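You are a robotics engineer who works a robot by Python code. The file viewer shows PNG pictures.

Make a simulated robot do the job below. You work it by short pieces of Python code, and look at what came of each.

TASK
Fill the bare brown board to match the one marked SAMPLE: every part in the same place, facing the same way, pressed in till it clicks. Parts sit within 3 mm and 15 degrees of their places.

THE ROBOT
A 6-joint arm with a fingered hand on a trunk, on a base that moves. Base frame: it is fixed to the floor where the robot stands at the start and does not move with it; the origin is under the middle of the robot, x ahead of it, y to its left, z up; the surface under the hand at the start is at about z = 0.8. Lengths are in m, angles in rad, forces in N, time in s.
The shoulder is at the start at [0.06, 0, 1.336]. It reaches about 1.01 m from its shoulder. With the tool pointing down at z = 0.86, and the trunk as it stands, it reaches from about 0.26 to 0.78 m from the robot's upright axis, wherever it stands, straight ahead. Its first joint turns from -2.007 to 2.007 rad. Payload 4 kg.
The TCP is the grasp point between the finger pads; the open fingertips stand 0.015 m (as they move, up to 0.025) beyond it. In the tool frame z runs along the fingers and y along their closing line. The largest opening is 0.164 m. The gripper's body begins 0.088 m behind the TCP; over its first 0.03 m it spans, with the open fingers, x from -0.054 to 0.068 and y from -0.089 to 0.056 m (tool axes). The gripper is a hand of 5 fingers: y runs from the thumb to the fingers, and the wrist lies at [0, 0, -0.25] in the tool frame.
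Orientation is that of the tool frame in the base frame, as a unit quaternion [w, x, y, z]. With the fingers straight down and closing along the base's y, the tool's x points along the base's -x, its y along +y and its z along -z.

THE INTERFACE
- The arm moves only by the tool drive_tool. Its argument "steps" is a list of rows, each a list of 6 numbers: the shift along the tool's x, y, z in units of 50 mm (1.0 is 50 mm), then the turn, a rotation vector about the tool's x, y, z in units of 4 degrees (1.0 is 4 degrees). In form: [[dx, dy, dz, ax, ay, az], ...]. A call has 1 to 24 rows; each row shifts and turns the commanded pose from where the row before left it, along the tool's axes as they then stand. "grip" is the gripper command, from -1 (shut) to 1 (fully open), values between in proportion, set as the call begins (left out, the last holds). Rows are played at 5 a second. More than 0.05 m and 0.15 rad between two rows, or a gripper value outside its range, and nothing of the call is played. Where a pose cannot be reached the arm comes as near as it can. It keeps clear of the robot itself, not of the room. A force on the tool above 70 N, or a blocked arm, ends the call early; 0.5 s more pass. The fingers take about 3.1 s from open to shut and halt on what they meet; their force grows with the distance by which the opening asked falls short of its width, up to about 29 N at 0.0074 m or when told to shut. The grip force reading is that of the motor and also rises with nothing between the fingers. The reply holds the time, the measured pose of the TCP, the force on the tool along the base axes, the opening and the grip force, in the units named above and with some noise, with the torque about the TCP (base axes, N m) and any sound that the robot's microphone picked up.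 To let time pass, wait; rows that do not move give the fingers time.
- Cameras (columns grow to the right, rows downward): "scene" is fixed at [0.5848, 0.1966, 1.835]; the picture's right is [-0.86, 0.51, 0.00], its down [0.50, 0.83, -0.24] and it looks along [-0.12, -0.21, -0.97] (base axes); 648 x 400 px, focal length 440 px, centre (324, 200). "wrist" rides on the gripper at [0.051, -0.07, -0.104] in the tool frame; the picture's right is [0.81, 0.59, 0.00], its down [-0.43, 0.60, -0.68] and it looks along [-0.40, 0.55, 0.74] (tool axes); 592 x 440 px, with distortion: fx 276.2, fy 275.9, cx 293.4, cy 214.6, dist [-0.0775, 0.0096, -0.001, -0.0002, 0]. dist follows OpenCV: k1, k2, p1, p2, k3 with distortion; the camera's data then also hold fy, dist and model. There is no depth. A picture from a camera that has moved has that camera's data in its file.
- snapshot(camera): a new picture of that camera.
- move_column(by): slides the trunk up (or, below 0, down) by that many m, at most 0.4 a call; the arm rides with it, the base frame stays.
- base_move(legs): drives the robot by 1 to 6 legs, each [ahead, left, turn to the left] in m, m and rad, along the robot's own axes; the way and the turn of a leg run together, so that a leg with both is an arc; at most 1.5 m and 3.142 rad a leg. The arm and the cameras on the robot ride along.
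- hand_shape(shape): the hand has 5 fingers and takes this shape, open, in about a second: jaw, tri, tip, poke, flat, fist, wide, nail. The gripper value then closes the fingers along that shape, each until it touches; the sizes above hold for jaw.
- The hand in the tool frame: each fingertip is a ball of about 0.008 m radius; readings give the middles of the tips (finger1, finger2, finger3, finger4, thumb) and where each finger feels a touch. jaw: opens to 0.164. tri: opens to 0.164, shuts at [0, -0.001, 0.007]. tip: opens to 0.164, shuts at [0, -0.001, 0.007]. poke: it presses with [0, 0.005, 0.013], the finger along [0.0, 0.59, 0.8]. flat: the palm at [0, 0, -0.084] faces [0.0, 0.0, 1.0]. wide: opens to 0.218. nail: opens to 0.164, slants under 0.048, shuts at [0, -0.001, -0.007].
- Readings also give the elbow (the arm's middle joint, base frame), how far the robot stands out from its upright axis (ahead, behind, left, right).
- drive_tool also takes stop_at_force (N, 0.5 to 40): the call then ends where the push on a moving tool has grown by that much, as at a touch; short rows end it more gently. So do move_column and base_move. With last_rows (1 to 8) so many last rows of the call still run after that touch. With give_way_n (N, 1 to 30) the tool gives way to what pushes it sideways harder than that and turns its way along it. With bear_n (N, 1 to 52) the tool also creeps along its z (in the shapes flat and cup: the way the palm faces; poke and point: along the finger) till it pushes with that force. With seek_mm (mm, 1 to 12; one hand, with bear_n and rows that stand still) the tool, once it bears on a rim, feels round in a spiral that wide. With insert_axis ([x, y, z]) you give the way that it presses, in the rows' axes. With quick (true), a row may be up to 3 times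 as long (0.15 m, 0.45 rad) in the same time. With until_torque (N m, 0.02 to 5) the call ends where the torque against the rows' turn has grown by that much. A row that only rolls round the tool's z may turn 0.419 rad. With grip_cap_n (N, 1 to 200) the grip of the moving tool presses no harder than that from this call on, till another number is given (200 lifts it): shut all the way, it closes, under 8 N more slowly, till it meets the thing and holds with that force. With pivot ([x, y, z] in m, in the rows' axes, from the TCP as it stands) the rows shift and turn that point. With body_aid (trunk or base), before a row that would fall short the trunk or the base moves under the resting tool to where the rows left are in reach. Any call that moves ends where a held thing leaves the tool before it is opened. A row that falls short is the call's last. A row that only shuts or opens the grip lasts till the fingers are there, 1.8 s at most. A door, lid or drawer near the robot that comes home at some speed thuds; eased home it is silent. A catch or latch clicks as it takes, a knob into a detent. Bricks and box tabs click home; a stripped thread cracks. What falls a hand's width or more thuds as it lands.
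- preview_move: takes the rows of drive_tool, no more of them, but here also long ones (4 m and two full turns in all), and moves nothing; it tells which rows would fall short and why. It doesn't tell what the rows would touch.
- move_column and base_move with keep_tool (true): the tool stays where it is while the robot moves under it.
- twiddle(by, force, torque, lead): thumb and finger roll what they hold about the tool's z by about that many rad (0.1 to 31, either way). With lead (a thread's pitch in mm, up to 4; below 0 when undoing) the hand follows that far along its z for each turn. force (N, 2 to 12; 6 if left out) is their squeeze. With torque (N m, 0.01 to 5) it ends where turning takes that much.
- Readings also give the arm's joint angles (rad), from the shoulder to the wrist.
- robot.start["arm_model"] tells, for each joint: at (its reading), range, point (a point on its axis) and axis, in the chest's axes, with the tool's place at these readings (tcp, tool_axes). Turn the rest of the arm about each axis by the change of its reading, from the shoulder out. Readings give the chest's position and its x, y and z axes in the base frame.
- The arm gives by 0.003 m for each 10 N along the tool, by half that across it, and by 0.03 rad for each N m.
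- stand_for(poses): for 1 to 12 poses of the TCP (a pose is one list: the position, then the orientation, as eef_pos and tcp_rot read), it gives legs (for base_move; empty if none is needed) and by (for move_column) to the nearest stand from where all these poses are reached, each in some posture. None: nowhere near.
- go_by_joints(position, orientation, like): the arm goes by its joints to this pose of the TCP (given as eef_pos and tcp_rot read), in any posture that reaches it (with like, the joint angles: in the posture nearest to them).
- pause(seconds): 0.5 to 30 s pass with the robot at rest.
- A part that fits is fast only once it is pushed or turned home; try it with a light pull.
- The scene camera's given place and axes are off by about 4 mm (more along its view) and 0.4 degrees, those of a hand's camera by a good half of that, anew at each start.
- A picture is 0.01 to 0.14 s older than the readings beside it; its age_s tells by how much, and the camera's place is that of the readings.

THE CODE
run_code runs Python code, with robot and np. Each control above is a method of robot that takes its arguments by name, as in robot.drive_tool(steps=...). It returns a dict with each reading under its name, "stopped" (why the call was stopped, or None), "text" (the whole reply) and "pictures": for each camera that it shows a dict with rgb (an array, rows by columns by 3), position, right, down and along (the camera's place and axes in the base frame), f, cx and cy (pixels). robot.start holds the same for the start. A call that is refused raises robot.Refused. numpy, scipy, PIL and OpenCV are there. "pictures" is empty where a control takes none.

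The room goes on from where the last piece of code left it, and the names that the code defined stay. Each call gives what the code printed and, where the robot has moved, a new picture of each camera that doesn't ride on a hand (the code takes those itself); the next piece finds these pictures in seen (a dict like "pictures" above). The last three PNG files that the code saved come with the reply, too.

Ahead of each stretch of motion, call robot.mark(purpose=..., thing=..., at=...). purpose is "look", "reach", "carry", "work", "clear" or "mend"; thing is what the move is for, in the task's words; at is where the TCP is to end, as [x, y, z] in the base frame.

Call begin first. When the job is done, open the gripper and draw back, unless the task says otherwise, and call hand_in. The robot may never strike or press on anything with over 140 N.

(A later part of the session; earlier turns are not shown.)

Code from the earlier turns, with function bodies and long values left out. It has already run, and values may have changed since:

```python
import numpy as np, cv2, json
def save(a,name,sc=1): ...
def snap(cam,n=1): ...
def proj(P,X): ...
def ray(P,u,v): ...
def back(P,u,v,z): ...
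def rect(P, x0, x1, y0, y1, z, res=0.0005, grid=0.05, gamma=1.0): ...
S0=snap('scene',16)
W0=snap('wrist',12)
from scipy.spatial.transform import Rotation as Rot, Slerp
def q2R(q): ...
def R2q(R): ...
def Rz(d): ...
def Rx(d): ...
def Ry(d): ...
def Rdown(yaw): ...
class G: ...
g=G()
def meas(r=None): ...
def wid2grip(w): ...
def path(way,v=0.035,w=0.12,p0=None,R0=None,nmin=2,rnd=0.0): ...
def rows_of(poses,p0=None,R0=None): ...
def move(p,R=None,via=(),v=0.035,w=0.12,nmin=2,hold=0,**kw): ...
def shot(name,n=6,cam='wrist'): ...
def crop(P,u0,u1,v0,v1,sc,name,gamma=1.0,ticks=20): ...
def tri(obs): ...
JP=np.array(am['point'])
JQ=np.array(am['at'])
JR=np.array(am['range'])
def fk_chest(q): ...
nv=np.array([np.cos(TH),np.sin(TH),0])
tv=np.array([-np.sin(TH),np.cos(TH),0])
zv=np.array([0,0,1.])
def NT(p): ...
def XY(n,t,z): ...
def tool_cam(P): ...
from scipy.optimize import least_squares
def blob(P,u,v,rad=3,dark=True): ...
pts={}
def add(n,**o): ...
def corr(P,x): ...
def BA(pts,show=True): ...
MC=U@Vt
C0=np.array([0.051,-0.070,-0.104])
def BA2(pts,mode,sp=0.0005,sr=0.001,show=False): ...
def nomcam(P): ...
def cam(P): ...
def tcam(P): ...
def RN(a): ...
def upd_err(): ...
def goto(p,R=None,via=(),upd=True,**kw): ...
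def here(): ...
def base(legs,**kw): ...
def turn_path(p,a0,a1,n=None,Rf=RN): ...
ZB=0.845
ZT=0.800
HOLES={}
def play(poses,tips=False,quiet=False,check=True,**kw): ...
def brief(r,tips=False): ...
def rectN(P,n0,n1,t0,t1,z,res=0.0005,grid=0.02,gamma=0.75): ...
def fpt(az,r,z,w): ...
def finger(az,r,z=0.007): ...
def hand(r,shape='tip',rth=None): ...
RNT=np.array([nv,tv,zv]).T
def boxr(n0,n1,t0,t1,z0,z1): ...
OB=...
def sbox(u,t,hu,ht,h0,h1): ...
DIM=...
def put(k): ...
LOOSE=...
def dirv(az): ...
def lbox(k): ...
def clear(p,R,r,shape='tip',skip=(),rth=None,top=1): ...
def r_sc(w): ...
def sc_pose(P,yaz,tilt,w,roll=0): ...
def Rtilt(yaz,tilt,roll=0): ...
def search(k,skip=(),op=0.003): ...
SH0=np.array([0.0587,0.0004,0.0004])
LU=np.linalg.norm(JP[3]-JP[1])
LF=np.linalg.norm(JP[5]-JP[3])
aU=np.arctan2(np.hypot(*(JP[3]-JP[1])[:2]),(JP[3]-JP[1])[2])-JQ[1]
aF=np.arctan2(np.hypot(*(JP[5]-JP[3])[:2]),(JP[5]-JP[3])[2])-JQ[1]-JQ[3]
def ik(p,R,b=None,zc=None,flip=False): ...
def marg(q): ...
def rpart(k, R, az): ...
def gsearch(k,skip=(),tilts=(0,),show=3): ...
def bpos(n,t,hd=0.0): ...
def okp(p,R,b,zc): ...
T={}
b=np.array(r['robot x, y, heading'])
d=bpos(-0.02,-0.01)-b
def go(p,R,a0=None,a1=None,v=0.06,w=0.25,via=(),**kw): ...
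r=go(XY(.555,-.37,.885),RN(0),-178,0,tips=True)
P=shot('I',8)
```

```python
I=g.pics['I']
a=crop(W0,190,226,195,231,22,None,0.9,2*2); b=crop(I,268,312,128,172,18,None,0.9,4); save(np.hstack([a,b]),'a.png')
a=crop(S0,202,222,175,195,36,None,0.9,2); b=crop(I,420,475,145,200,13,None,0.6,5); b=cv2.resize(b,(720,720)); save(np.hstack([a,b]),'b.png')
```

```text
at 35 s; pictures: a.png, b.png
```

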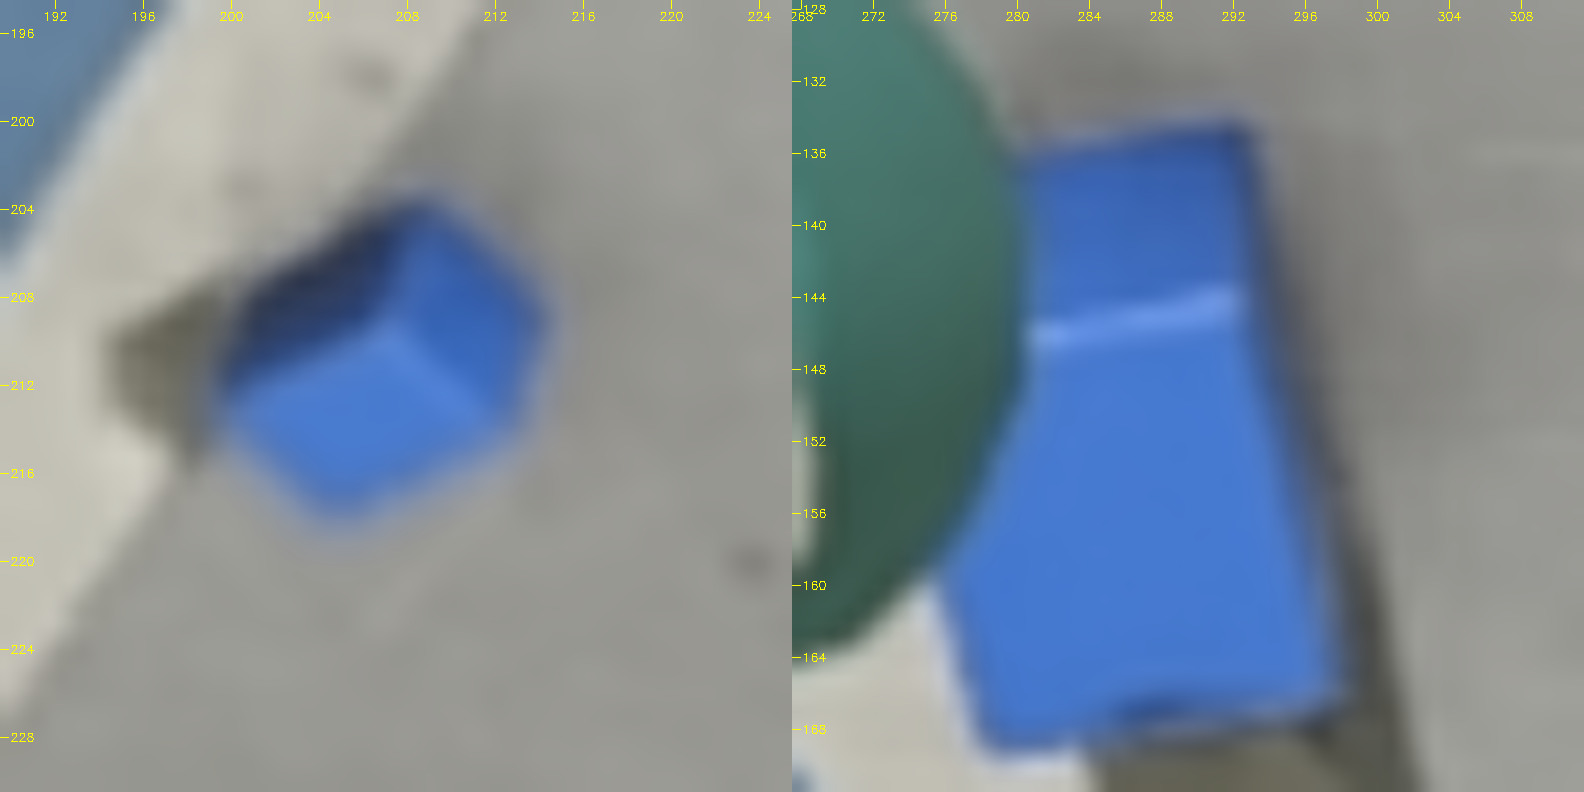

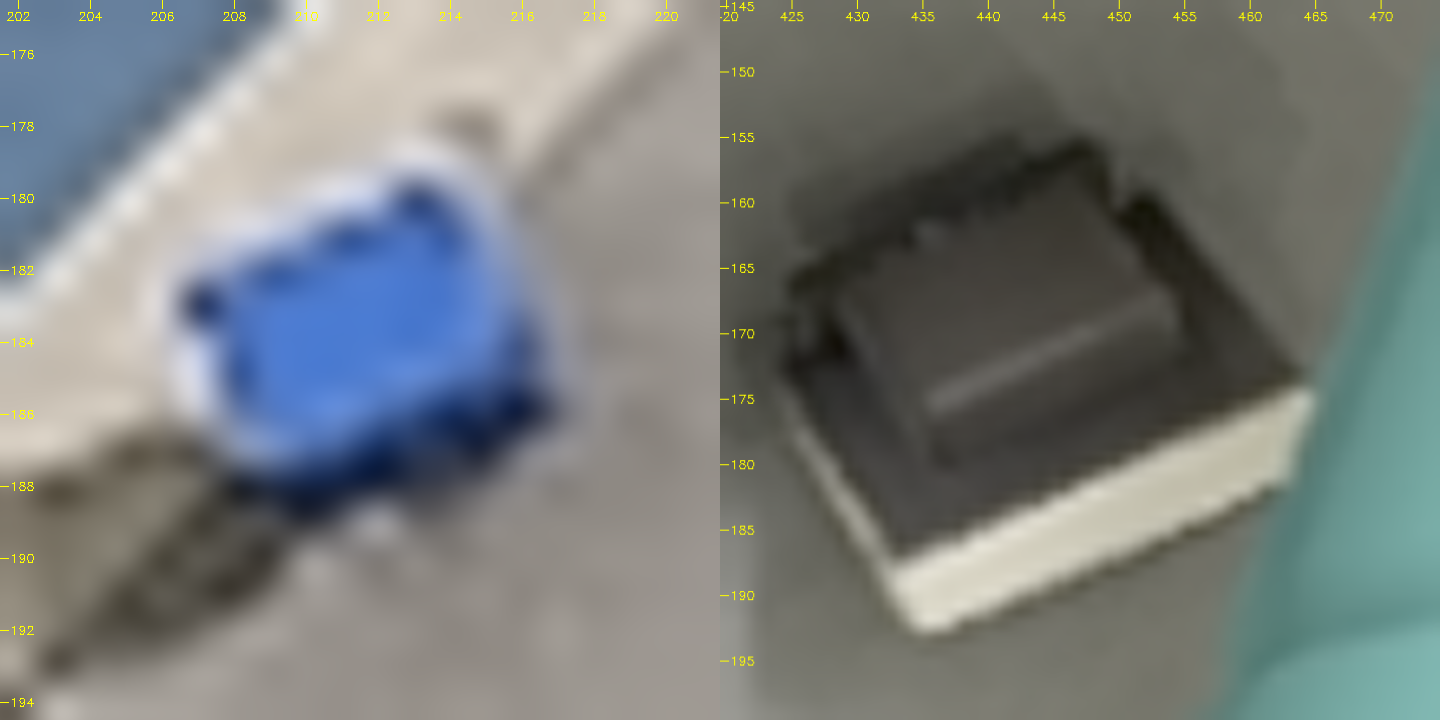

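```python
def boxfit(obs,c0,R0,d0,sd=0.001,sr=0.5,frame=cam):
    def res(x):
        R=R0@Rot.from_rotvec(x[3:6]).as_matrix(); r=[]
        for k,sg,uv in obs: r+=list((proj(frame(k),x[:3]+R@(np.array(sg)*x[6:]/2))-uv)/0.5)
        return np.r_[r,(x[6:]-d0)/sd,x[3:6]/sr]
    s=least_squares(res,np.r_[c0,0,0,0,d0],x_scale=[1e-3]*3+[.02]*3+[1e-3]*3); R=R0@Rot.from_rotvec(s.x[3:6]).as_matrix()
    print('res',s.fun[:2*len(obs)].round(1)); return s.x[:3],R,s.x[6:]
obs=[('W0',(-1,-1,1),(207.2,209.5)),('W0',(1,-1,1),(199,212.5)),('W0',(1,1,1),(205,218.3)),('W0',(-1,1,1),(213,214)),('W0',(-1,-1,-1),(209.3,203)),('W0',(-1,1,-1),(214.5,209)),('W0',(1,-1,-1),(200.5,207.5)),
 ('I',(-1,1,1),(292.5,143.8)),('I',(1,1,1),(298.3,166.8)),('I',(1,-1,1),(278,169.7)),('I',(-1,1,-1),(293,134.2))]
c,R,d=boxfit(obs,XY(.567,-.385,.81),RNT@Rz(-20),np.array([.019,.015,.017]),0.003); print(NT(c),(RNT.T@R).round(3),d)
cI=cam('I'); print('spot',tri([(cI,338,131.5),(cam('W0'),223.6,220.4)]))
```

```text
res [-1.2 -0.6 -1.5  1.6 -2.3  0.9 -1.6  1.7 -1.4  1.  -1.   0.1 -0.2  0.1  0.6 -1.1 -1.2 -1.   0.5 -0.9  0.6 -1.4]
[ 0.5686 -0.3848  0.8098] [[ 0.906  0.423 -0.025]
 [-0.423  0.906 -0.005]
 [ 0.02   0.015  1.   ]] [0.0187 0.0145 0.0152]
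spot (array([ 0.6608, -0.1526,  0.7984]), [array([ 0.1, -0.5]), array([-0.2,  0. ])])
at 35 s; pictures: none, as the robot has not moved
```

```python
def r2g(r): return wid2grip(2*(r-0.008))
OB['lrelay']=(XY(.5686,-.3848,.8098),RNT@Rz(-25),np.array([.0094,.0073,.0076]))
def sc_pose(P,yaz,tilt,w,roll=0,pr=0.007):
    R=Rtilt(yaz,tilt,roll); return np.array(P)-R@np.array([0,0.809*(w/2+pr)/0.588,0.007]),R
for tl in(20,25,30,35):
    p,R=sc_pose(XY(.5686,-.3848,.8125),65,tl,.0187)
    print(tl,clear(p,R,.035,skip=('lrelay',),top=3),ik(p,R))
    p,R=sc_pose(XY(*HOLES['K18'][:2],ZB+.0103),0,tl,.0187); print('   ',clear(p,R,.031,top=2),ik(p,R))
def pathcheck(poses,r,shape='tip',skip=()):
    c=min((clear(p+g.e,R,r,shape,skip),i) for i,(p,R) in enumerate(poses)); return c
p,R=sc_pose(XY(.5686,-.3848,.8125),65,30,.0187)
print(pathcheck(path([(p+[0,0,.03]-g.e,R)]),.035))
```

```text
20 [(np.float64(-28.2), 'card', 'f4'), (np.float64(-10.8), 'pcb2', 'th'), (np.float64(5.5), 'table', 'f2')] [ 0.1823  1.4019  0.      1.0828 -0.5488  0.7137 -1.1982]
    [(np.float64(4.4), 'holder', 'f2'), (np.float64(40.9), 'lhsF', 'f3')] [-0.4841  0.9493  0.      2.2727  0.2229  0.2702 -0.0519]
25 [(np.float64(-29.7), 'card', 'f4'), (np.float64(-6.2), 'pcb2', 'th'), (np.float64(5.0), 'table', 'f2')] [ 0.1484  1.418   0.      1.0706 -0.6612  0.7588 -1.0819]
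    [(np.float64(4.2), 'holder', 'f2'), (np.float64(40.7), 'lhsF', 'f3')] [-0.4731  0.9731  0.      2.2067  0.177   0.3987 -0.0159]
30 [(np.float64(-31.2), 'card', 'f4'), (np.float64(-1.8), 'pcb2', 'th'), (np.float64(4.6), 'table', 'f2')] [ 0.1154  1.4412  0.      1.0486 -0.7569  0.8156 -0.9845]
    [(np.float64(4.0), 'holder', 'f2'), (np.float64(40.5), 'lhsF', 'f3')] [-0.4637  1.0042  0.      2.1373  0.153   0.5237  0.    ]
35 [(np.float64(-33.0), 'card', 'f4'), (np.float64(2.8), 'pcb2', 'th'), (np.float64(4.2), 'table', 'f2')] [ 0.0838  1.4717  0.      1.0166 -0.8369  0.8816 -0.9057]
    [(np.float64(3.8), 'holder', 'f2'), (np.float64(40.3), 'lhsF', 'f3')] [-0.4556  1.0416  0.      2.0649  0.1381  0.6456  0.0084]
((np.float64(-31.2), 'card', 'f4'), 11)
at 35 s; pictures: none, as the robot has not moved
```

```python
for tl in(10,15,20,25,30,35):
    p,R=sc_pose(XY(.5686,-.3848,.8125),-115,tl,.0187)
    print(tl,clear(p,R,.035,skip=('lrelay',),top=3),ik(p,R))
print(tri([(cI,144,109.3),(cam('W0'),194,162)]))
```

```text
10 [(np.float64(-0.1), 'pcb2', 'f2'), (np.float64(6.5), 'table', 'f2'), (np.float64(16.2), 'card', 'body')] [0.3212 1.4104 0.     1.0361 0.2538 0.7455 1.1839]
15 [(np.float64(-3.3), 'pcb2', 'f2'), (np.float64(6.0), 'table', 'f2'), (np.float64(14.9), 'card', 'f1')] [0.355  1.4315 0.     0.9995 0.3575 0.8041 1.0801]
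20 [(np.float64(-6.2), 'pcb2', 'f2'), (np.float64(5.5), 'table', 'f2'), (np.float64(8.4), 'card', 'f1')] [0.3878 1.4608 0.     0.9516 0.4453 0.8742 0.9956]
25 [(np.float64(-8.1), 'pcb2', 'f2'), (np.float64(1.4), 'card', 'f1'), (np.float64(5.0), 'table', 'f2')] [0.4192 1.499  0.     0.8907 0.5189 0.9539 0.9298]
30 [(np.float64(-10.8), 'pcb2', 'f2'), (np.float64(-4.6), 'card', 'f1'), (np.float64(4.6), 'table', 'f2')] [0.4491 1.5477 0.     0.8141 0.581  1.0425 0.8818]
35 [(np.float64(-14.1), 'pcb2', 'f2'), (np.float64(-10.4), 'card', 'f1'), (np.float64(4.2), 'table', 'f2')] [0.4773 1.6097 0.     0.716  0.6342 1.1402 0.8518]
(array([ 0.5982, -0.2713,  0.811 ]), [array([ 0. , -0.2]), array([-0.1,  0. ])])
at 35 s; pictures: none, as the robot has not moved
```

```python
OB['pcb2']=boxr(.482,.587,-.58,-.429,.79,.812); OB['pcb2c']=boxr(.552,.587,-.58,-.439,.79,.833)
Pk=XY(.5686,-.3848,.8125); p,R=sc_pose(Pk,-115,12,.0187)
print(clear(p,R,.035,skip=('lrelay',),top=3))
way=[(p+[0,0,.05],Rtilt(-75,8)),(p+[0,0,.022],R)]
print(pathcheck(path([(a-g.e,b) for a,b in way]),.035))
robot.mark(purpose='reach',thing='blue relay',at=list(p))
r=go(way[-1][0],R,via=way[:-1],w=0.2,grip=r2g(.035),tips=True)
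J=shot('J',8); crop(J,200,460,100,300,5.5,'a.png',0.8,10)
```

```text
[(np.float64(6.3), 'table', 'f2'), (np.float64(6.5), 'pcb2c', 'f2'), (np.float64(13.2), 'pcb2', 'f2')]
((np.float64(-2.3), 'card', 'f2'), 12)
t 38.0 ntz [ 0.5758 -0.3652  0.8456] err [-1.7  0.5 -0.4] deg [0.2 0.1 0.2] F [0.8, -0.1, -1.0] w 0.0521 gf 0.1 stop 
    tips [[0.1118, -0.0373, -0.0108], [0.0212, 0.0286, 0.0069], [-0.0208, 0.0292, 0.0075], [-0.112, -0.0367, -0.0115], [-0.0007, -0.0353, 0.0072]] q [0.33, 1.347, 0.0, 1.093, 0.302, 0.77, 1.14]
at 38 s; pictures: scene, a.png
```

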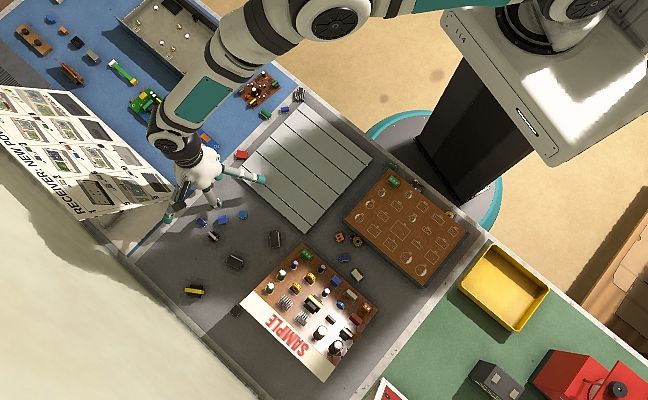

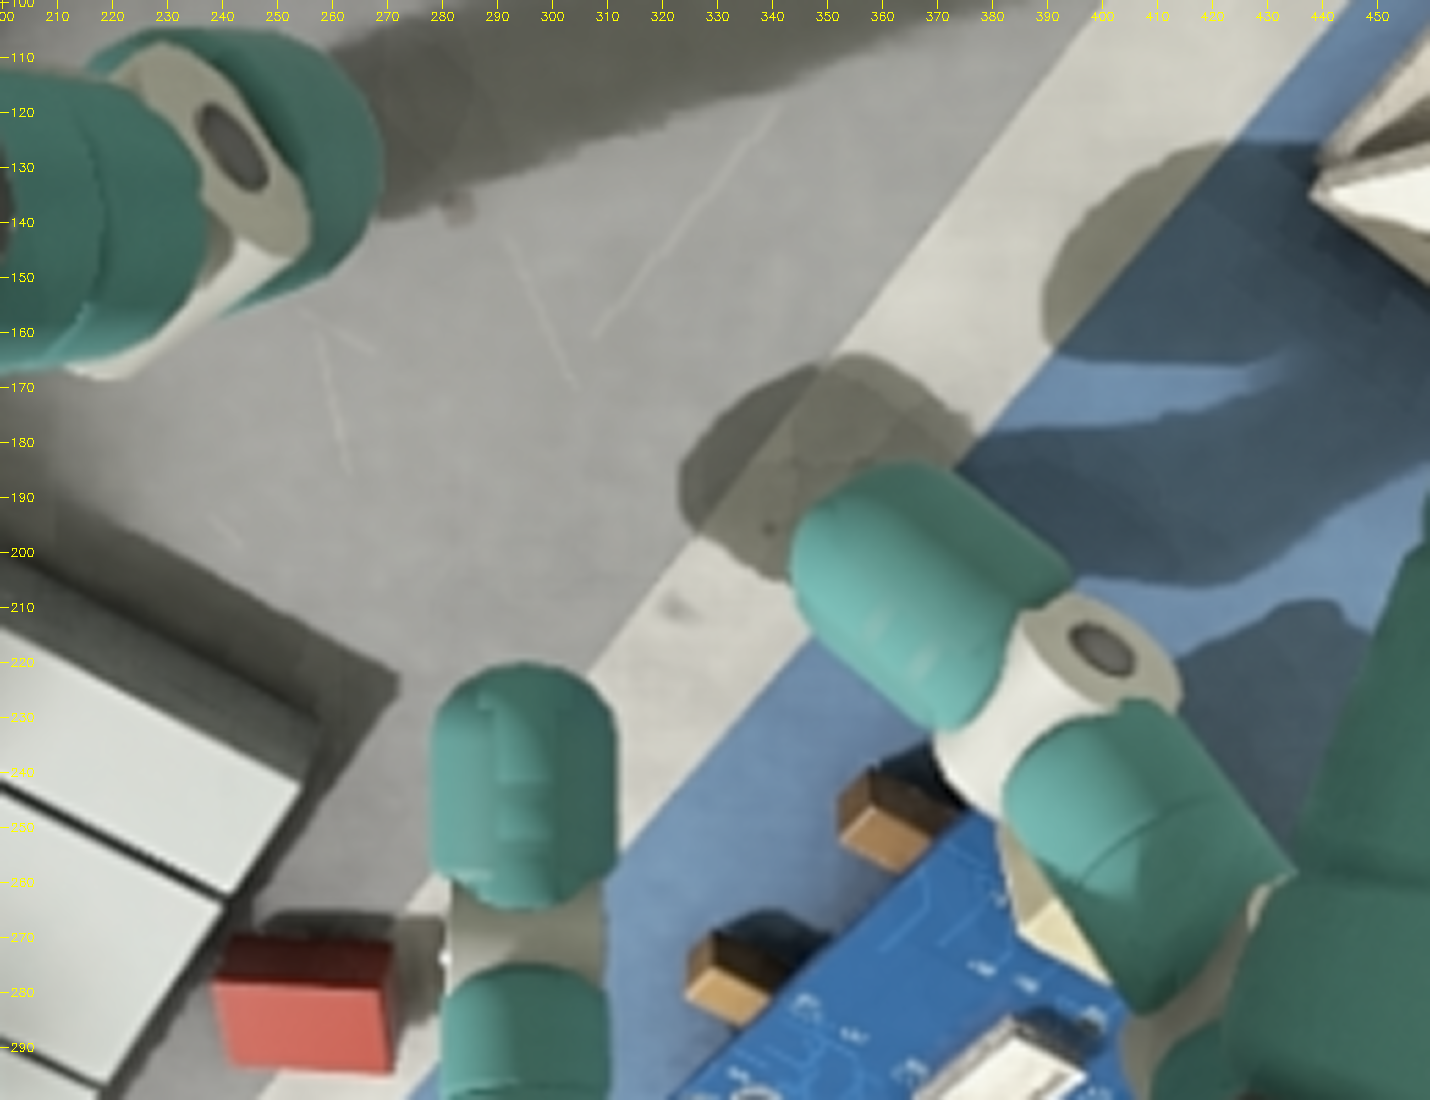

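```python
SJ=shot('SJ',10,'scene')
a=crop(S0,120,270,140,270,5.5,None,0.9,10); b=crop(SJ,120,270,140,270,5.5,None,0.9,10); save(np.hstack([a,b]),'a.png')
crop(J,0,592,0,440,2.5,'b.png',0.8,20)
print(proj(cam('J'),Pk)); print(g.last['text'])
```

```text
[322.9599 193.2788]
t: 38.0
eef_pos: [0.6599, -0.1717, 0.8456]
tcp_rot: [-0.106, 0.992, -0.061, 0.005]
wrist_force: [0.8, -0.1, -1.0]
moment: [0.0, -0.03, 0.02]
width: 0.0521
grasp_force: 0.1
shape: tip
fingertips: [[0.1118, -0.0373, -0.0108], [0.0212, 0.0286, 0.0069], [-0.0208, 0.0292, 0.0075], [-0.112, -0.0367, -0.0115], [-0.0007, -0.0353, 0.0072]]
joint angles: [0.33, 1.347, 0.0, 1.093, 0.302, 0.77, 1.14]
elbow: [0.3793, -0.1289, 1.3758]
joints allow a turn about the tool's z of: [1.745, -4.014]
trunk travel left (down, up): [-0.864, 0.126]
robot x, y, heading: [-0.013, -0.0121, 0.0]
stands out: [0.805, 0.326, 0.308, 0.308]
chest position: [-0.0134, -0.0159, 1.3361]
chest axes: [[1.0, -0.0001, -0.0022], [0.0001, 1.0, 0.0], [0.0022, 0.0, 1.0]]
at 38 s; pictures: a.png, b.png
```

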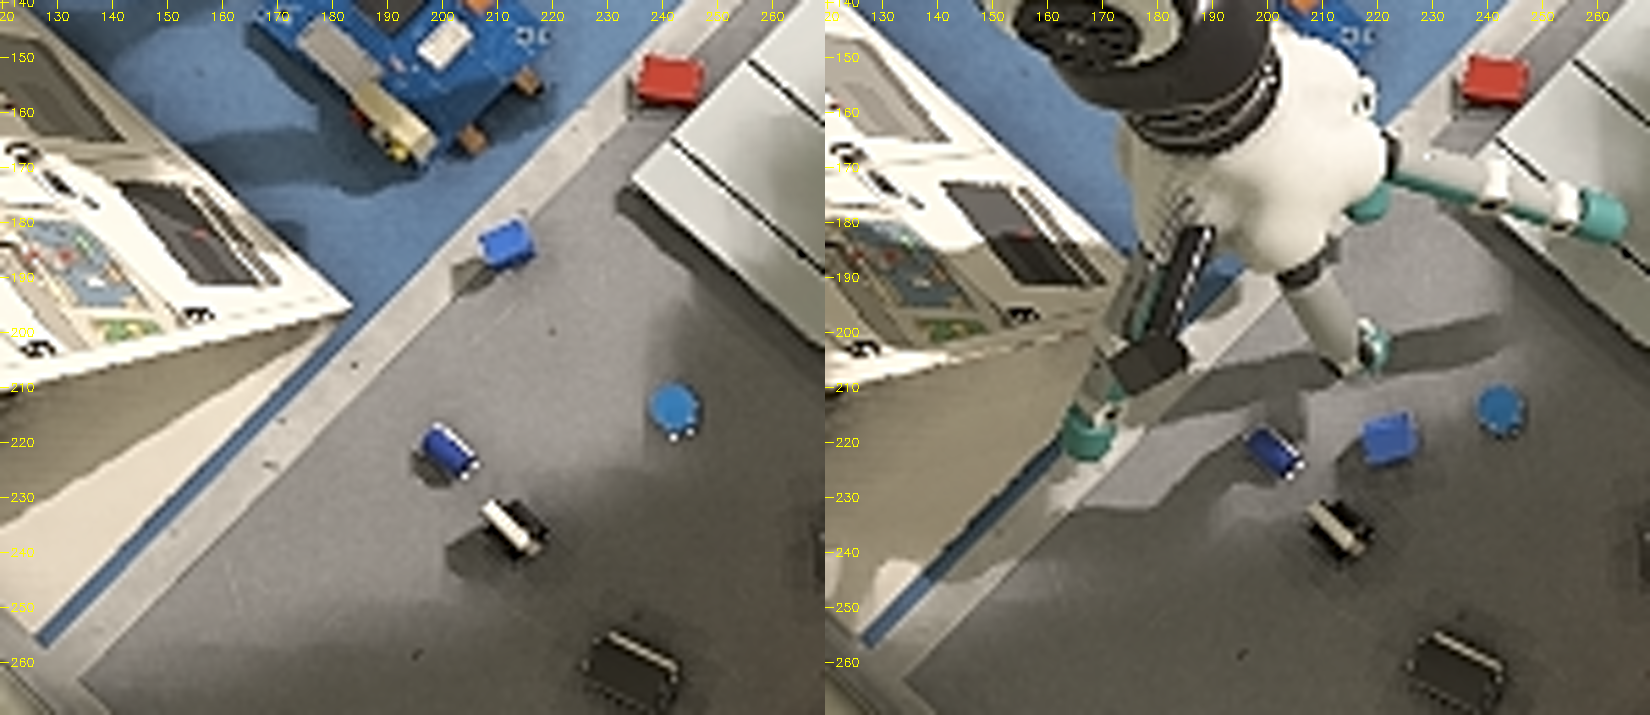

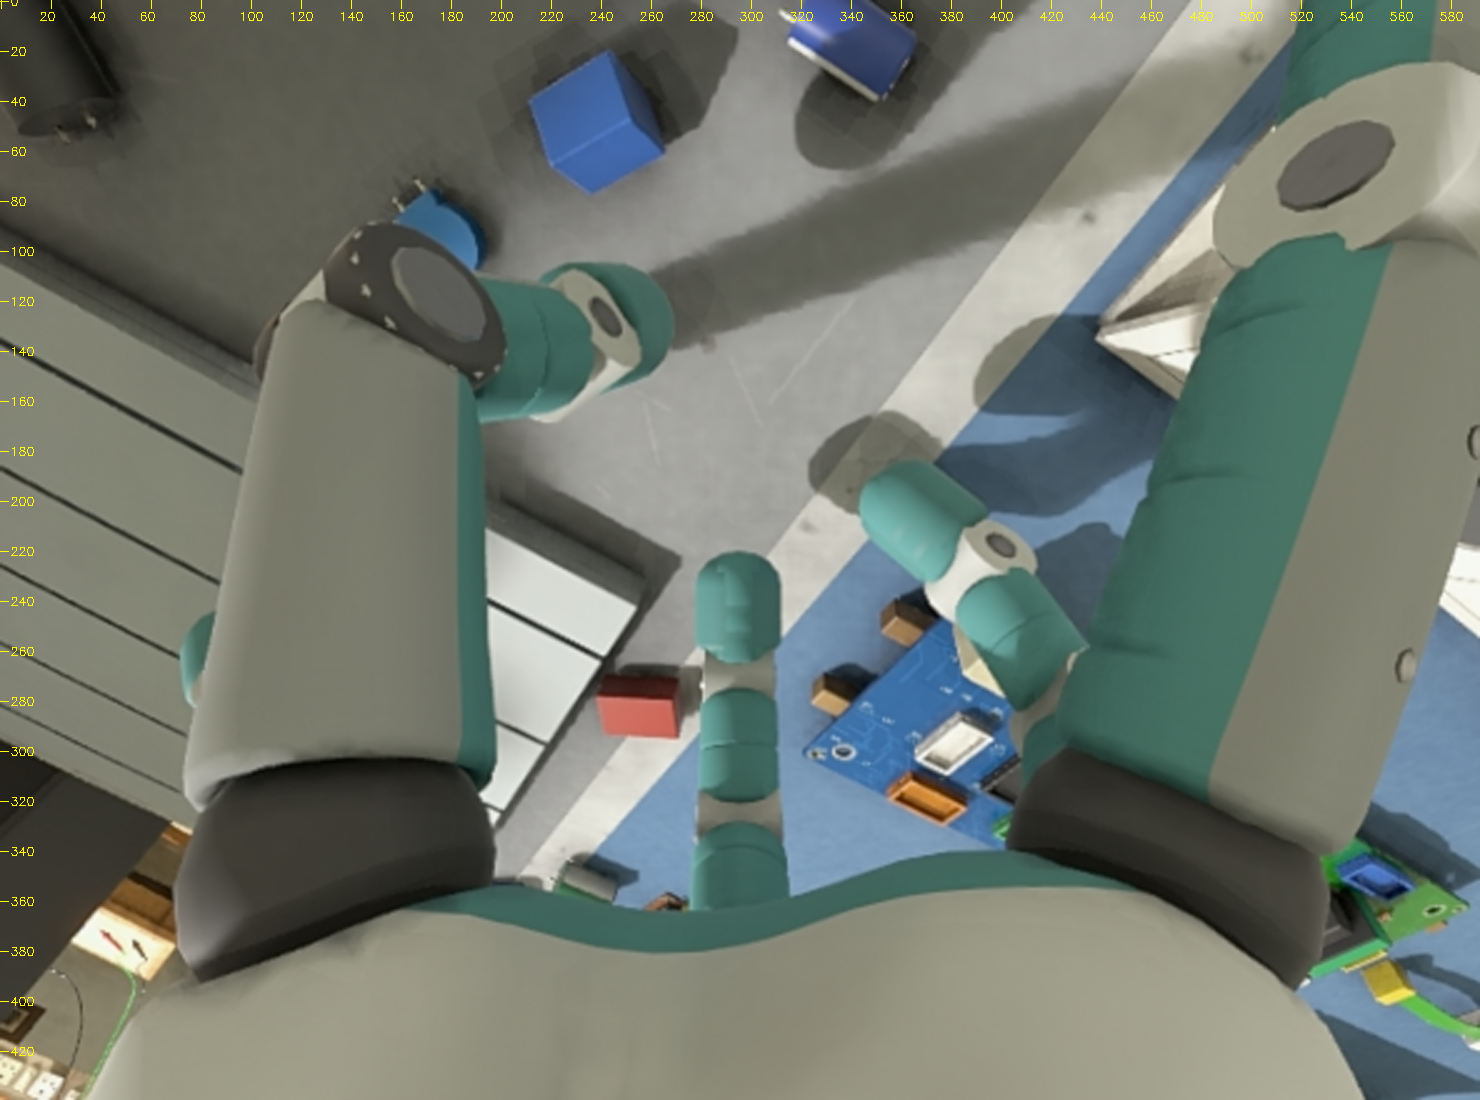

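```python
crop(J,200,280,10,90,14,'a.png',0.8,5)
```

```text
at 38 s; pictures: a.png
```

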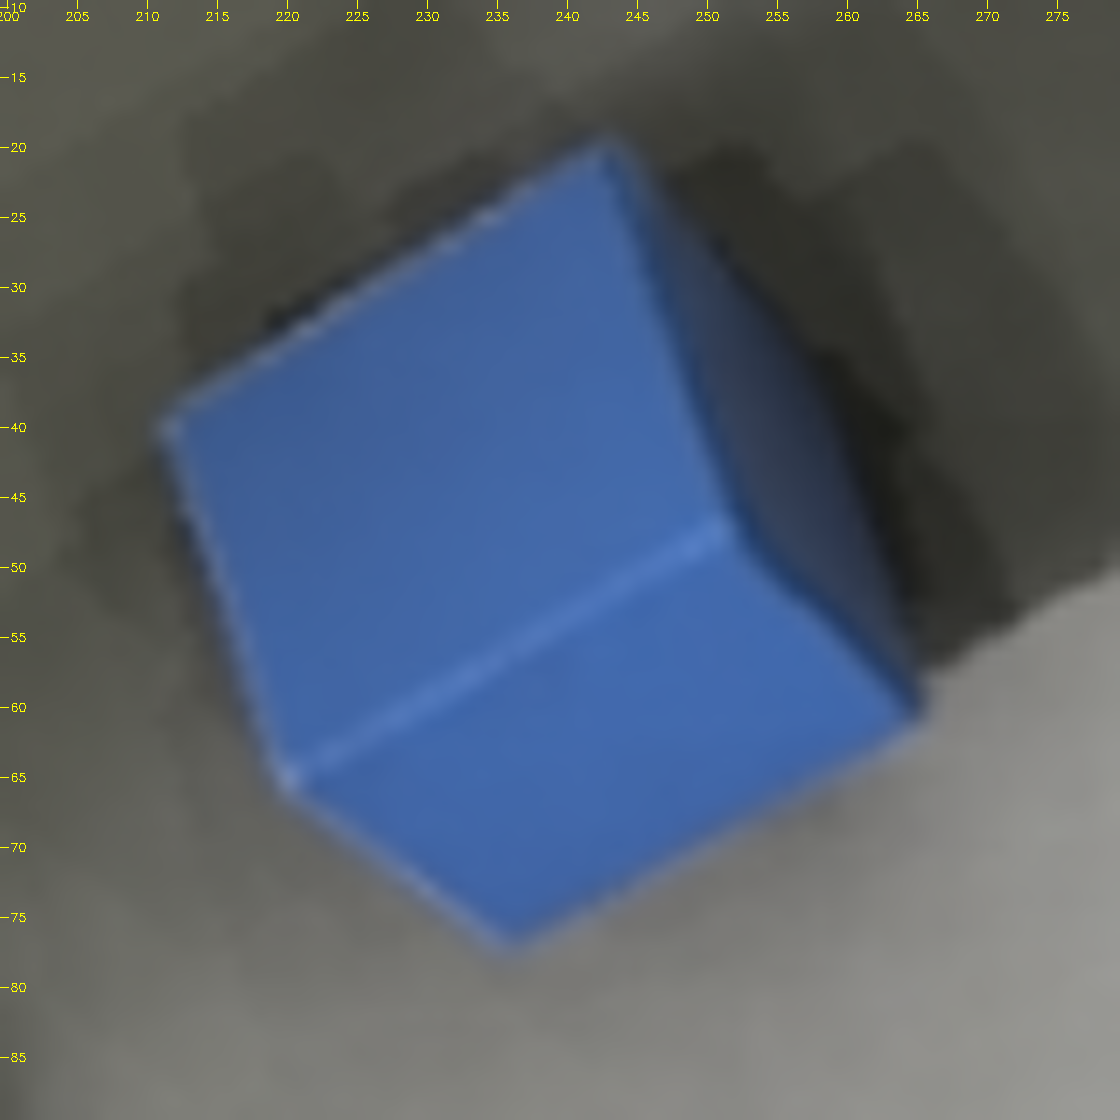

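```python
cJ=cam('J'); c0=back(cJ,238,48,0.809); print(NT(c0), NT(back(cam('SJ'),222,219,0.809)), tri([(cJ,238,48),(cam('SJ'),222,219)]))
ex=back(cJ,251.3,47.3,.815)-back(cJ,220,65.5,.815); ex/=np.linalg.norm(ex); ey=np.cross(zv,ex); print(ex@RNT)
sy=np.sign(ey@(back(cJ,251.3,47.3,.815)-back(cJ,243,19,.815))); print(sy)
obs=[('J',(1,-sy,1),(243,19)),('J',(-1,-sy,1),(210.7,39.8)),('J',(-1,sy,1),(220,65.5)),('J',(1,sy,1),(251.3,47.3)),('J',(-1,sy,-1),(236,77.5)),('J',(1,sy,-1),(266,60.5)),('J',(1,-sy,-1),(258,34.5))]
c,R,d=boxfit(obs,c0,np.array([ex,ey,zv]).T@Rx(sy*25),np.array([.0187,.0145,.0152]),0.0003,1); print(NT(c),(RNT.T@R).round(3),d)
crop(SJ,208,236,205,233,30,'a.png',0.9,2)
```

```text
[ 0.6127 -0.3064  0.809 ] [ 0.6111 -0.3086  0.809 ] (array([ 0.6768, -0.1056,  0.8118]), [array([-0.3,  2.5]), array([-0.2,  0.4])])
[ 0.8196 -0.5729  0.    ]
-1.0
res [-0.5  0.2  1.  -0.8 -1.3  1.5  0.8 -0.6  0.2 -0.8  0.2 -0.3 -0.4  0.7]
[ 0.6122 -0.3073  0.809 ] [[ 0.822  0.511  0.25 ]
 [-0.568  0.713  0.41 ]
 [ 0.032 -0.479  0.877]] [0.0187 0.0145 0.0152]
at 38 s; pictures: a.png
```

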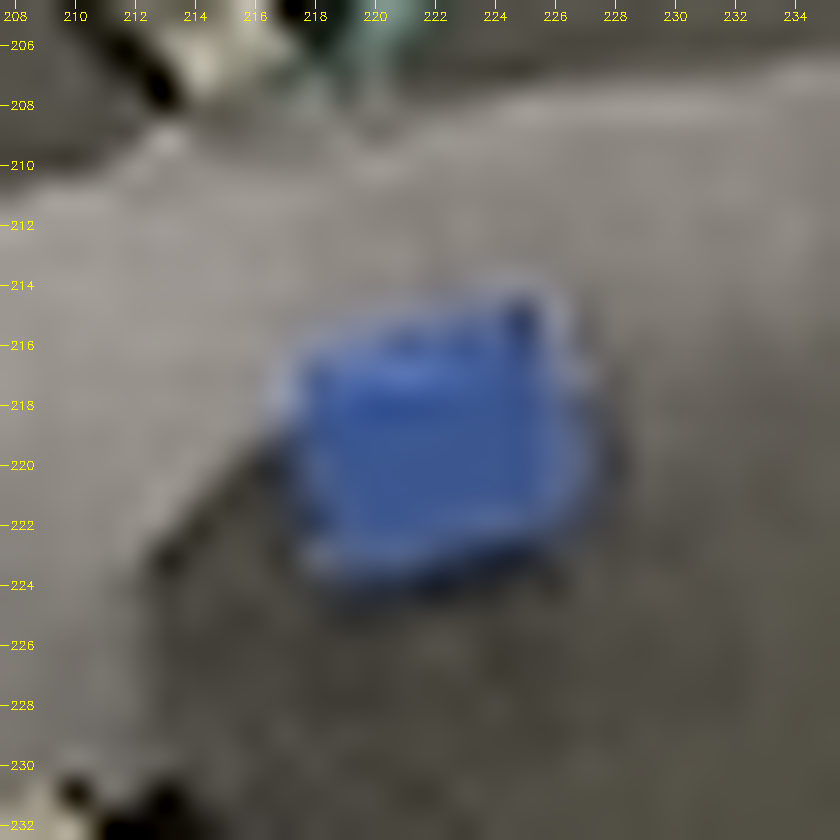

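```python
crel,Rrel=c+[0,0,.001],R
OB['lrelay']=(crel,Rrel,d/2)
Pk=crel+Rrel[:,2]*0.003; print(NT(Pk))
p,R=sc_pose(Pk,-124.7,8,.0187)
print(clear(p,R,.035,skip=('lrelay',),top=3),ik(p,R))
def safe(poses,r,shape='tip',skip=(),lim=0.):
    c=pathcheck(poses,r,shape,skip); print('clearance',float(c[0][0]),c[0][1:],c[1],'/',len(poses))
    if c[0][0]<lim: raise RuntimeError('too close')
def fly(way,r,shape='tip',skip=(),lim=0.,v=0.04,w=0.13,hold=0,setgrip=True,**kw):
    ps=path([(np.array(a)-g.e,b) for a,b in way],v=v,w=w); ps+=[ps[-1]]*hold; safe(ps,r,shape,skip,lim)
    if setgrip: kw.setdefault('grip',r2g(r))
    rr=play(ps,**kw)
    if not rr['stopped'] and 'out of reach' not in rr['text'] and np.linalg.norm(rr['wrist_force'])<2.5: upd_err()
    return rr
robot.mark(purpose='reach',thing='blue relay',at=list(p))
r=fly([((here()+p)/2+[0,0,.028],Rtilt(-120,10)),(p+[0,0,.022],R)],.035,setgrip=False,v=0.025)
K=shot('K',8); crop(K,230,430,110,290,6.5,'a.png',0.8,10)
```

```text
[ 0.613  -0.306   0.8126]
[(np.float64(6.8), 'table', 'f2'), (np.float64(7.1), 'lblF', 'f2'), (np.float64(8.5), 'lbk1', 'f4')] [0.1661 1.3897 0.     1.0799 0.2252 0.6663 1.5227]
clearance 9.7 ('lrelay', 'f2') 5 / 6
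t 39.5 ntz [ 0.6266 -0.2896  0.8443] err [ 1.7 -0.6 -0.4] deg [-0.1  0.4  0.2] F [-0.3, 0.4, -0.5] w 0.0521 gf 0.0 stop
at 40 s; pictures: scene, a.png
```

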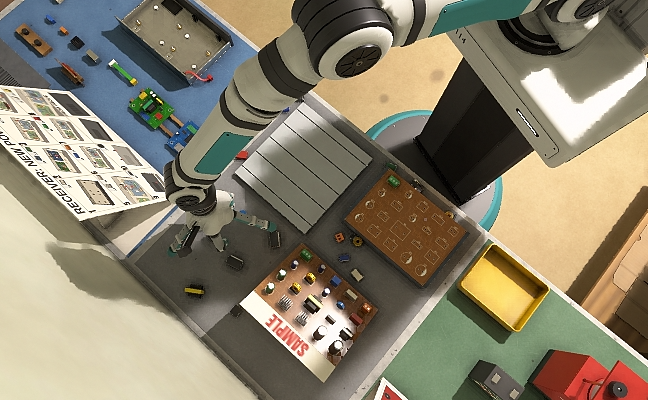

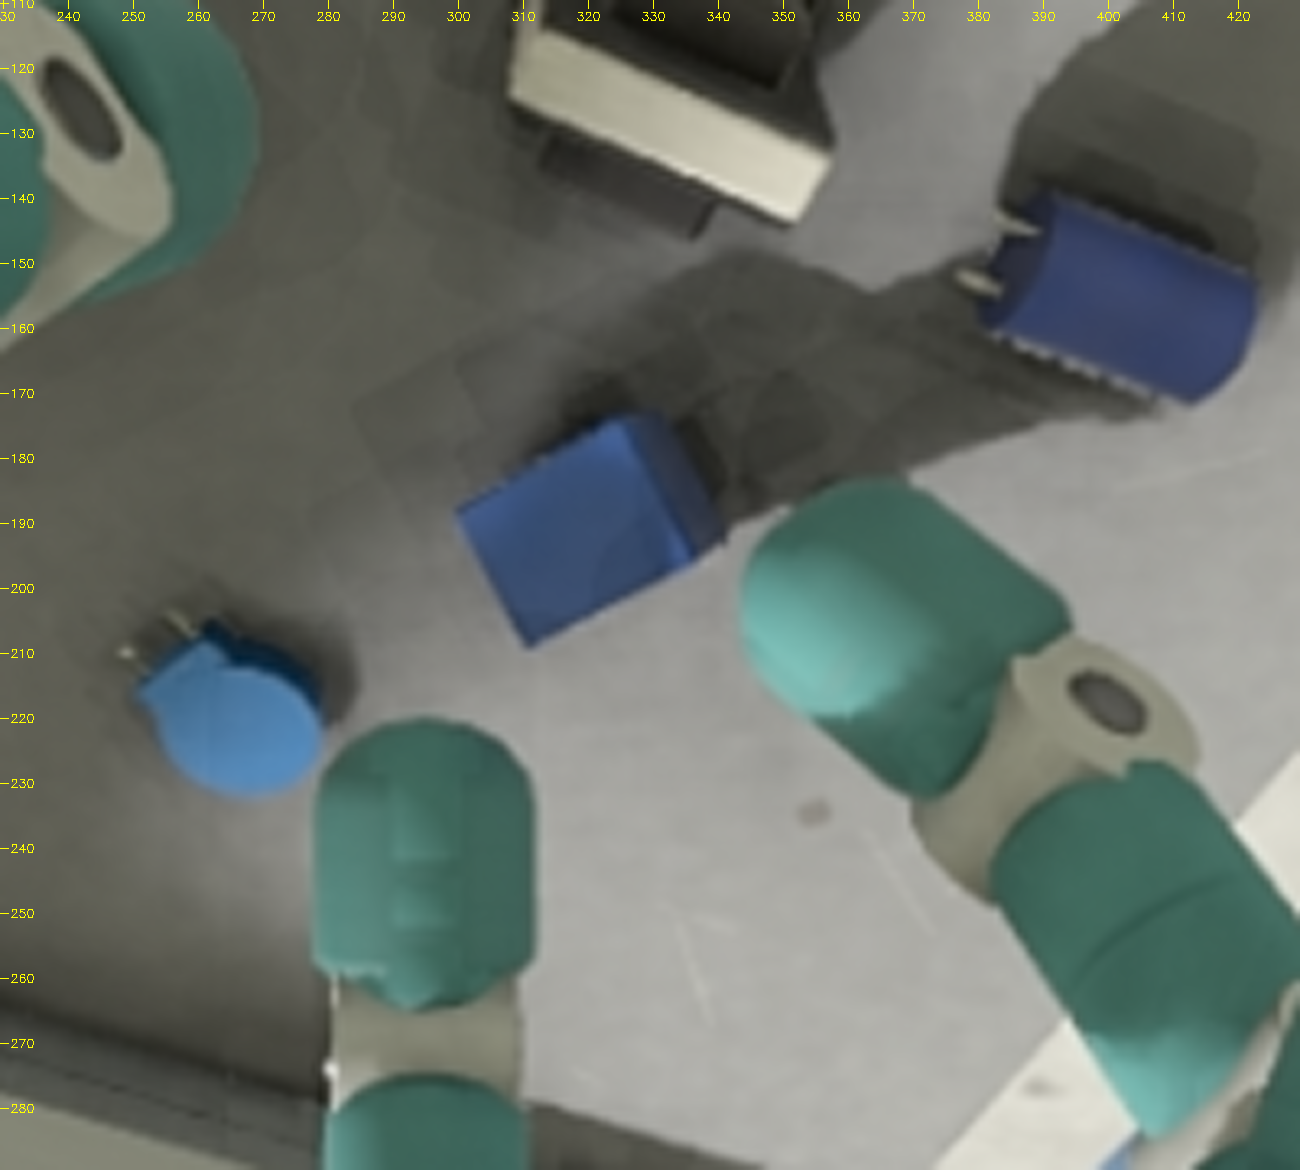

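```python
obs2=obs+[('K',(1,-sy,1),(325,174)),('K',(-1,-sy,1),(299.5,188.3)),('K',(-1,sy,1),(310.7,209.3)),('K',(1,sy,1),(336,196)),('K',(1,-sy,-1),(330.5,172.5)),('K',(1,sy,-1),(341.5,191.5))]
c,R_,d=boxfit(obs2,c,Rrel,np.array([.0187,.0145,.0152]),0.001,1); print(NT(c),(RNT.T@R_).round(3),d)
print(tri([(cam('K'),354.7,234.3),(cam('I'),338,131.5),(cam('J'),282,137.7)]))
```

```text
res [ 2.9 -0.7  3.6 -2.   2.2 -0.1  4.9 -1.9  2.2 -2.   2.5 -1.4  1.4  0.1 -3.8  2.1 -4.9  2.5 -5.1  2.3 -2.8  1.8 -2.6  1.4 -3.4  3.7]
[ 0.6128 -0.3078  0.8092] [[ 0.821  0.506  0.263]
 [-0.57   0.724  0.389]
 [ 0.007 -0.469  0.883]] [0.0185 0.0144 0.0152]
(array([ 0.6605, -0.1532,  0.7996]), [array([-1.7,  1.1]), array([-0.5,  0.1]), array([ 1.9, -1.4])])
at 40 s; pictures: none, as the robot has not moved
```

```python
for k,P in g.pics.items():
    if 'dist' in P:
        rr=P['r']; Rt=np.array([P['right'],P['down'],P['along']]).T@MC.T
        pf,Rf,_=fk_chest(rr['joint angles']); ca=np.array(rr['chest axes']).T
        print(k,'cam-eef',((P['position']-Rt@C0-rr['eef_pos'])*1e3).round(1),'fk-eef',((ca@pf+rr['chest position']-rr['eef_pos'])*1e3).round(1),np.degrees(Rot.from_matrix(Rt@q2R(rr['tcp_rot']).T).as_rotvec()).round(2),rr['chest position'])
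add('spot',I=blob(I,338,131.5,3),J=blob(J,282,137.7,3.5),K=blob(K,354.7,234.3,3.5))
add('pcr',I=(253,67.7),J=(254.5,242.3),W0=(232.5,195))
add('r5',I=(223.5,30),J=(241.3,263))
pts.pop('pc2')
s,X=BA2(pts,'eef',0.0006,0.001)
```

```text
W0 cam-eef [2.3 0.1 1.4] fk-eef [ 0.1 -0.4  1.7] [ 0.01 -0.06 -0.03] [0.0011, -0.0001, 1.3349]
A cam-eef [ 1.   1.7 -0.7] fk-eef [-0.2  2.1  0.1] [-0.06  0.07 -0.  ] [0.0013, 0.0022, 1.3343]
B cam-eef [1.8 1.3 0.6] fk-eef [-1.6  1.5  0.5] [ 0.07 -0.05 -0.06] [0.001, 0.0019, 1.3354]
C cam-eef [0.4 1.4 0.3] fk-eef [1.1 0.6 0.7] [-0.01  0.03  0.09] [0.0031, 0.0018, 1.335]
D cam-eef [ 0.9  1.5 -0.8] fk-eef [-0.9  1.5 -0.2] [ 0.04 -0.03  0.13] [0.0032, 0.0019, 1.335]
E cam-eef [0.8 1.  1.9] fk-eef [0.4 0.9 1.6] [0.01 0.01 0.04] [0.0032, 0.0019, 1.335]
F cam-eef [ 0.   1.1 -0.4] fk-eef [-2.4  0.6 -0.3] [0.   0.08 0.09] [-0.1217, 0.0016, 1.335]
G cam-eef [1.1 0.3 0.8] fk-eef [-1.1 -0.2  0.1] [ 0.17 -0.02  0.13] [-0.1215, 0.0016, 1.335]
H cam-eef [1.1 0.8 2.1] fk-eef [-0.5  0.3  0.6] [0.02 0.03 0.13] [-0.1216, 0.0016, 1.335]
H2 cam-eef [0.9 0.6 0.2] fk-eef [-0.3  0.2  0.1] [0.   0.2  0.07] [-0.122, 0.0016, 1.335]
H3 cam-eef [1.  0.6 0.2] fk-eef [0.2 0.2 0.1] [-0.01  0.19  0.11] [-0.1218, 0.0016, 1.335]
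I cam-eef [-1.   0.5  0.5] fk-eef [-2.1 -0.9  2.1] [ 0.09 -0.11  0.08] [-0.0134, -0.0157, 1.3361]
J cam-eef [ 0.7 -0.7 -0.4] fk-eef [-0.4  0.   2.4] [-0.03  0.01 -0.03] [-0.0134, -0.0159, 1.3361]
K cam-eef [-2.   2.2  0.1] fk-eef [-1.9  2.   1.1] [-0.13 -0.02  0.03] [-0.0122, -0.0143, 1.3352]
eef 0.0006 cost 35.102943850614466 wrist [-0.0003  0.0031  0.0019 -0.003  -0.0026 -0.0018] scene [ 0.0022 -0.002  -0.0017  0.0022  0.0057  0.0022]
[[-0.0002  0.0005  0.0001 -0.0002 -0.0003  0.0001]
 [ 0.0004  0.0004 -0.0001 -0.0001  0.0003 -0.0001]
 [-0.0001  0.0003  0.0002 -0.0002  0.0001 -0.0002]
 [ 0.0002 -0.0004 -0.0002  0.0001  0.0001  0.0001]
 [ 0.0007 -0.0004 -0.      0.0001  0.0002  0.0002]
 [-0.0006 -0.0002 -0.0007  0.0002 -0.     -0.0003]
 [ 0.0006 -0.0001  0.0006  0.0001  0.0001  0.0004]
 [-0.0016 -0.0002  0.0001  0.0001 -0.0004 -0.    ]
 [-0.0001  0.0002 -0.     -0.0004 -0.0001 -0.0003]]
{'lj1': array([0.5055, 0.0093, 0.8299]), 's2': array([ 0.36  , -0.0276,  0.8155]), 's4': array([0.4564, 0.0031, 0.8127]), 'r4': array([ 0.525 , -0.2146,  0.8138]), 'h1': array([0.2912, 0.0249, 0.8456]), 'c3': array([0.3628, 0.2663, 0.8443]), 'cr1': array([0.4774, 0.184 , 0.8091]), 'spot': array([ 0.6606, -0.1524,  0.8   ])}
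at 40 s; pictures: none, as the robot has not moved
```

```python
g.cw=(g.cw+s.x[:6])/2
def fixfit(obs,c0,R0,d,zfix,frame=cam,free=(2,)):
    def mk(x): 
        rv=np.zeros(3); rv[list(free)]=x[2:]; return np.array([x[0],x[1],zfix]),Rot.from_rotvec(rv).as_matrix()@R0
    def res(x):
        c,R=mk(x); return np.concatenate([proj(frame(k),c+R@(np.array(sg)*d/2))-uv for k,sg,uv in obs])
    s=least_squares(res,np.r_[c0[:2],np.zeros(len(free))],x_scale=[1e-3,1e-3]+[.02]*len(free)); print('res',s.fun.round(1)); return mk(s.x)
c,Rrel=fixfit(obs2[7:],c,R_,d,0.8101); print(NT(c),(RNT.T@Rrel).round(3))
az=np.degrees(np.arctan2(Rrel[:,0]@tv,Rrel[:,0]@nv)); print(az)
Pk=c+Rrel[:,2]*0.003; p,R=sc_pose(Pk,az-90,8,.0187)
r=fly([(p+[0,0,.012],R),(p,R)],.035,skip=('lrelay',),setgrip=False,v=0.012,stop_at_force=4)
print((here()-p)*1e3)
r=move(g.p,nmin=1,grip=r2g(.024),grip_cap_n=12,tips=True)
L=shot('L',6); crop(L,230,430,110,290,6.5,'a.png',0.8,10)
```

```text
res [-0.1 -0.2 -0.7  0.4 -0.6  0.3  0.7 -0.3  0.5 -0.5  0.3  0.6]
[ 0.6141 -0.3084  0.8101] [[ 0.827  0.499  0.259]
 [-0.562  0.729  0.391]
 [ 0.007 -0.469  0.883]]
-34.18407703131891
clearance 5.0 ('lblF', 'f2') 3 / 4
t 40.9 ntz [ 0.626  -0.2896  0.8234] err [-0.8 -0.3  0.6] deg [-0.2  0.5  0.2] F [-0.3, 0.5, 0.5] w 0.0521 gf 0.0 stop 
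[-0.7532 -0.2696  0.5881]
t 42.4 ntz [ 0.626  -0.2896  0.8237] err [0.  0.  0.3] deg [-0.2  0.5  0.2] F [0.0, -0.4, 0.9] w 0.031 gf 0.1 stop 
    mean force: [-0.15, 0.1, 0.03]
    touch: [-, [0.0089, 0.0189, 0.0082], [-0.0107, 0.0202, 0.0058], -, -]
    tips [[0.1118, -0.0373, -0.0108], [0.0164, 0.0201, 0.0087], [-0.0161, 0.0196, 0.0074], [-0.112, -0.0367, -0.0115], [0.0009, -0.0242, 0.007]] q [0.161, 1.382, 0.0, 1.08, 0.22, 0.677, 1.52]
at 42 s; pictures: scene, a.png
```

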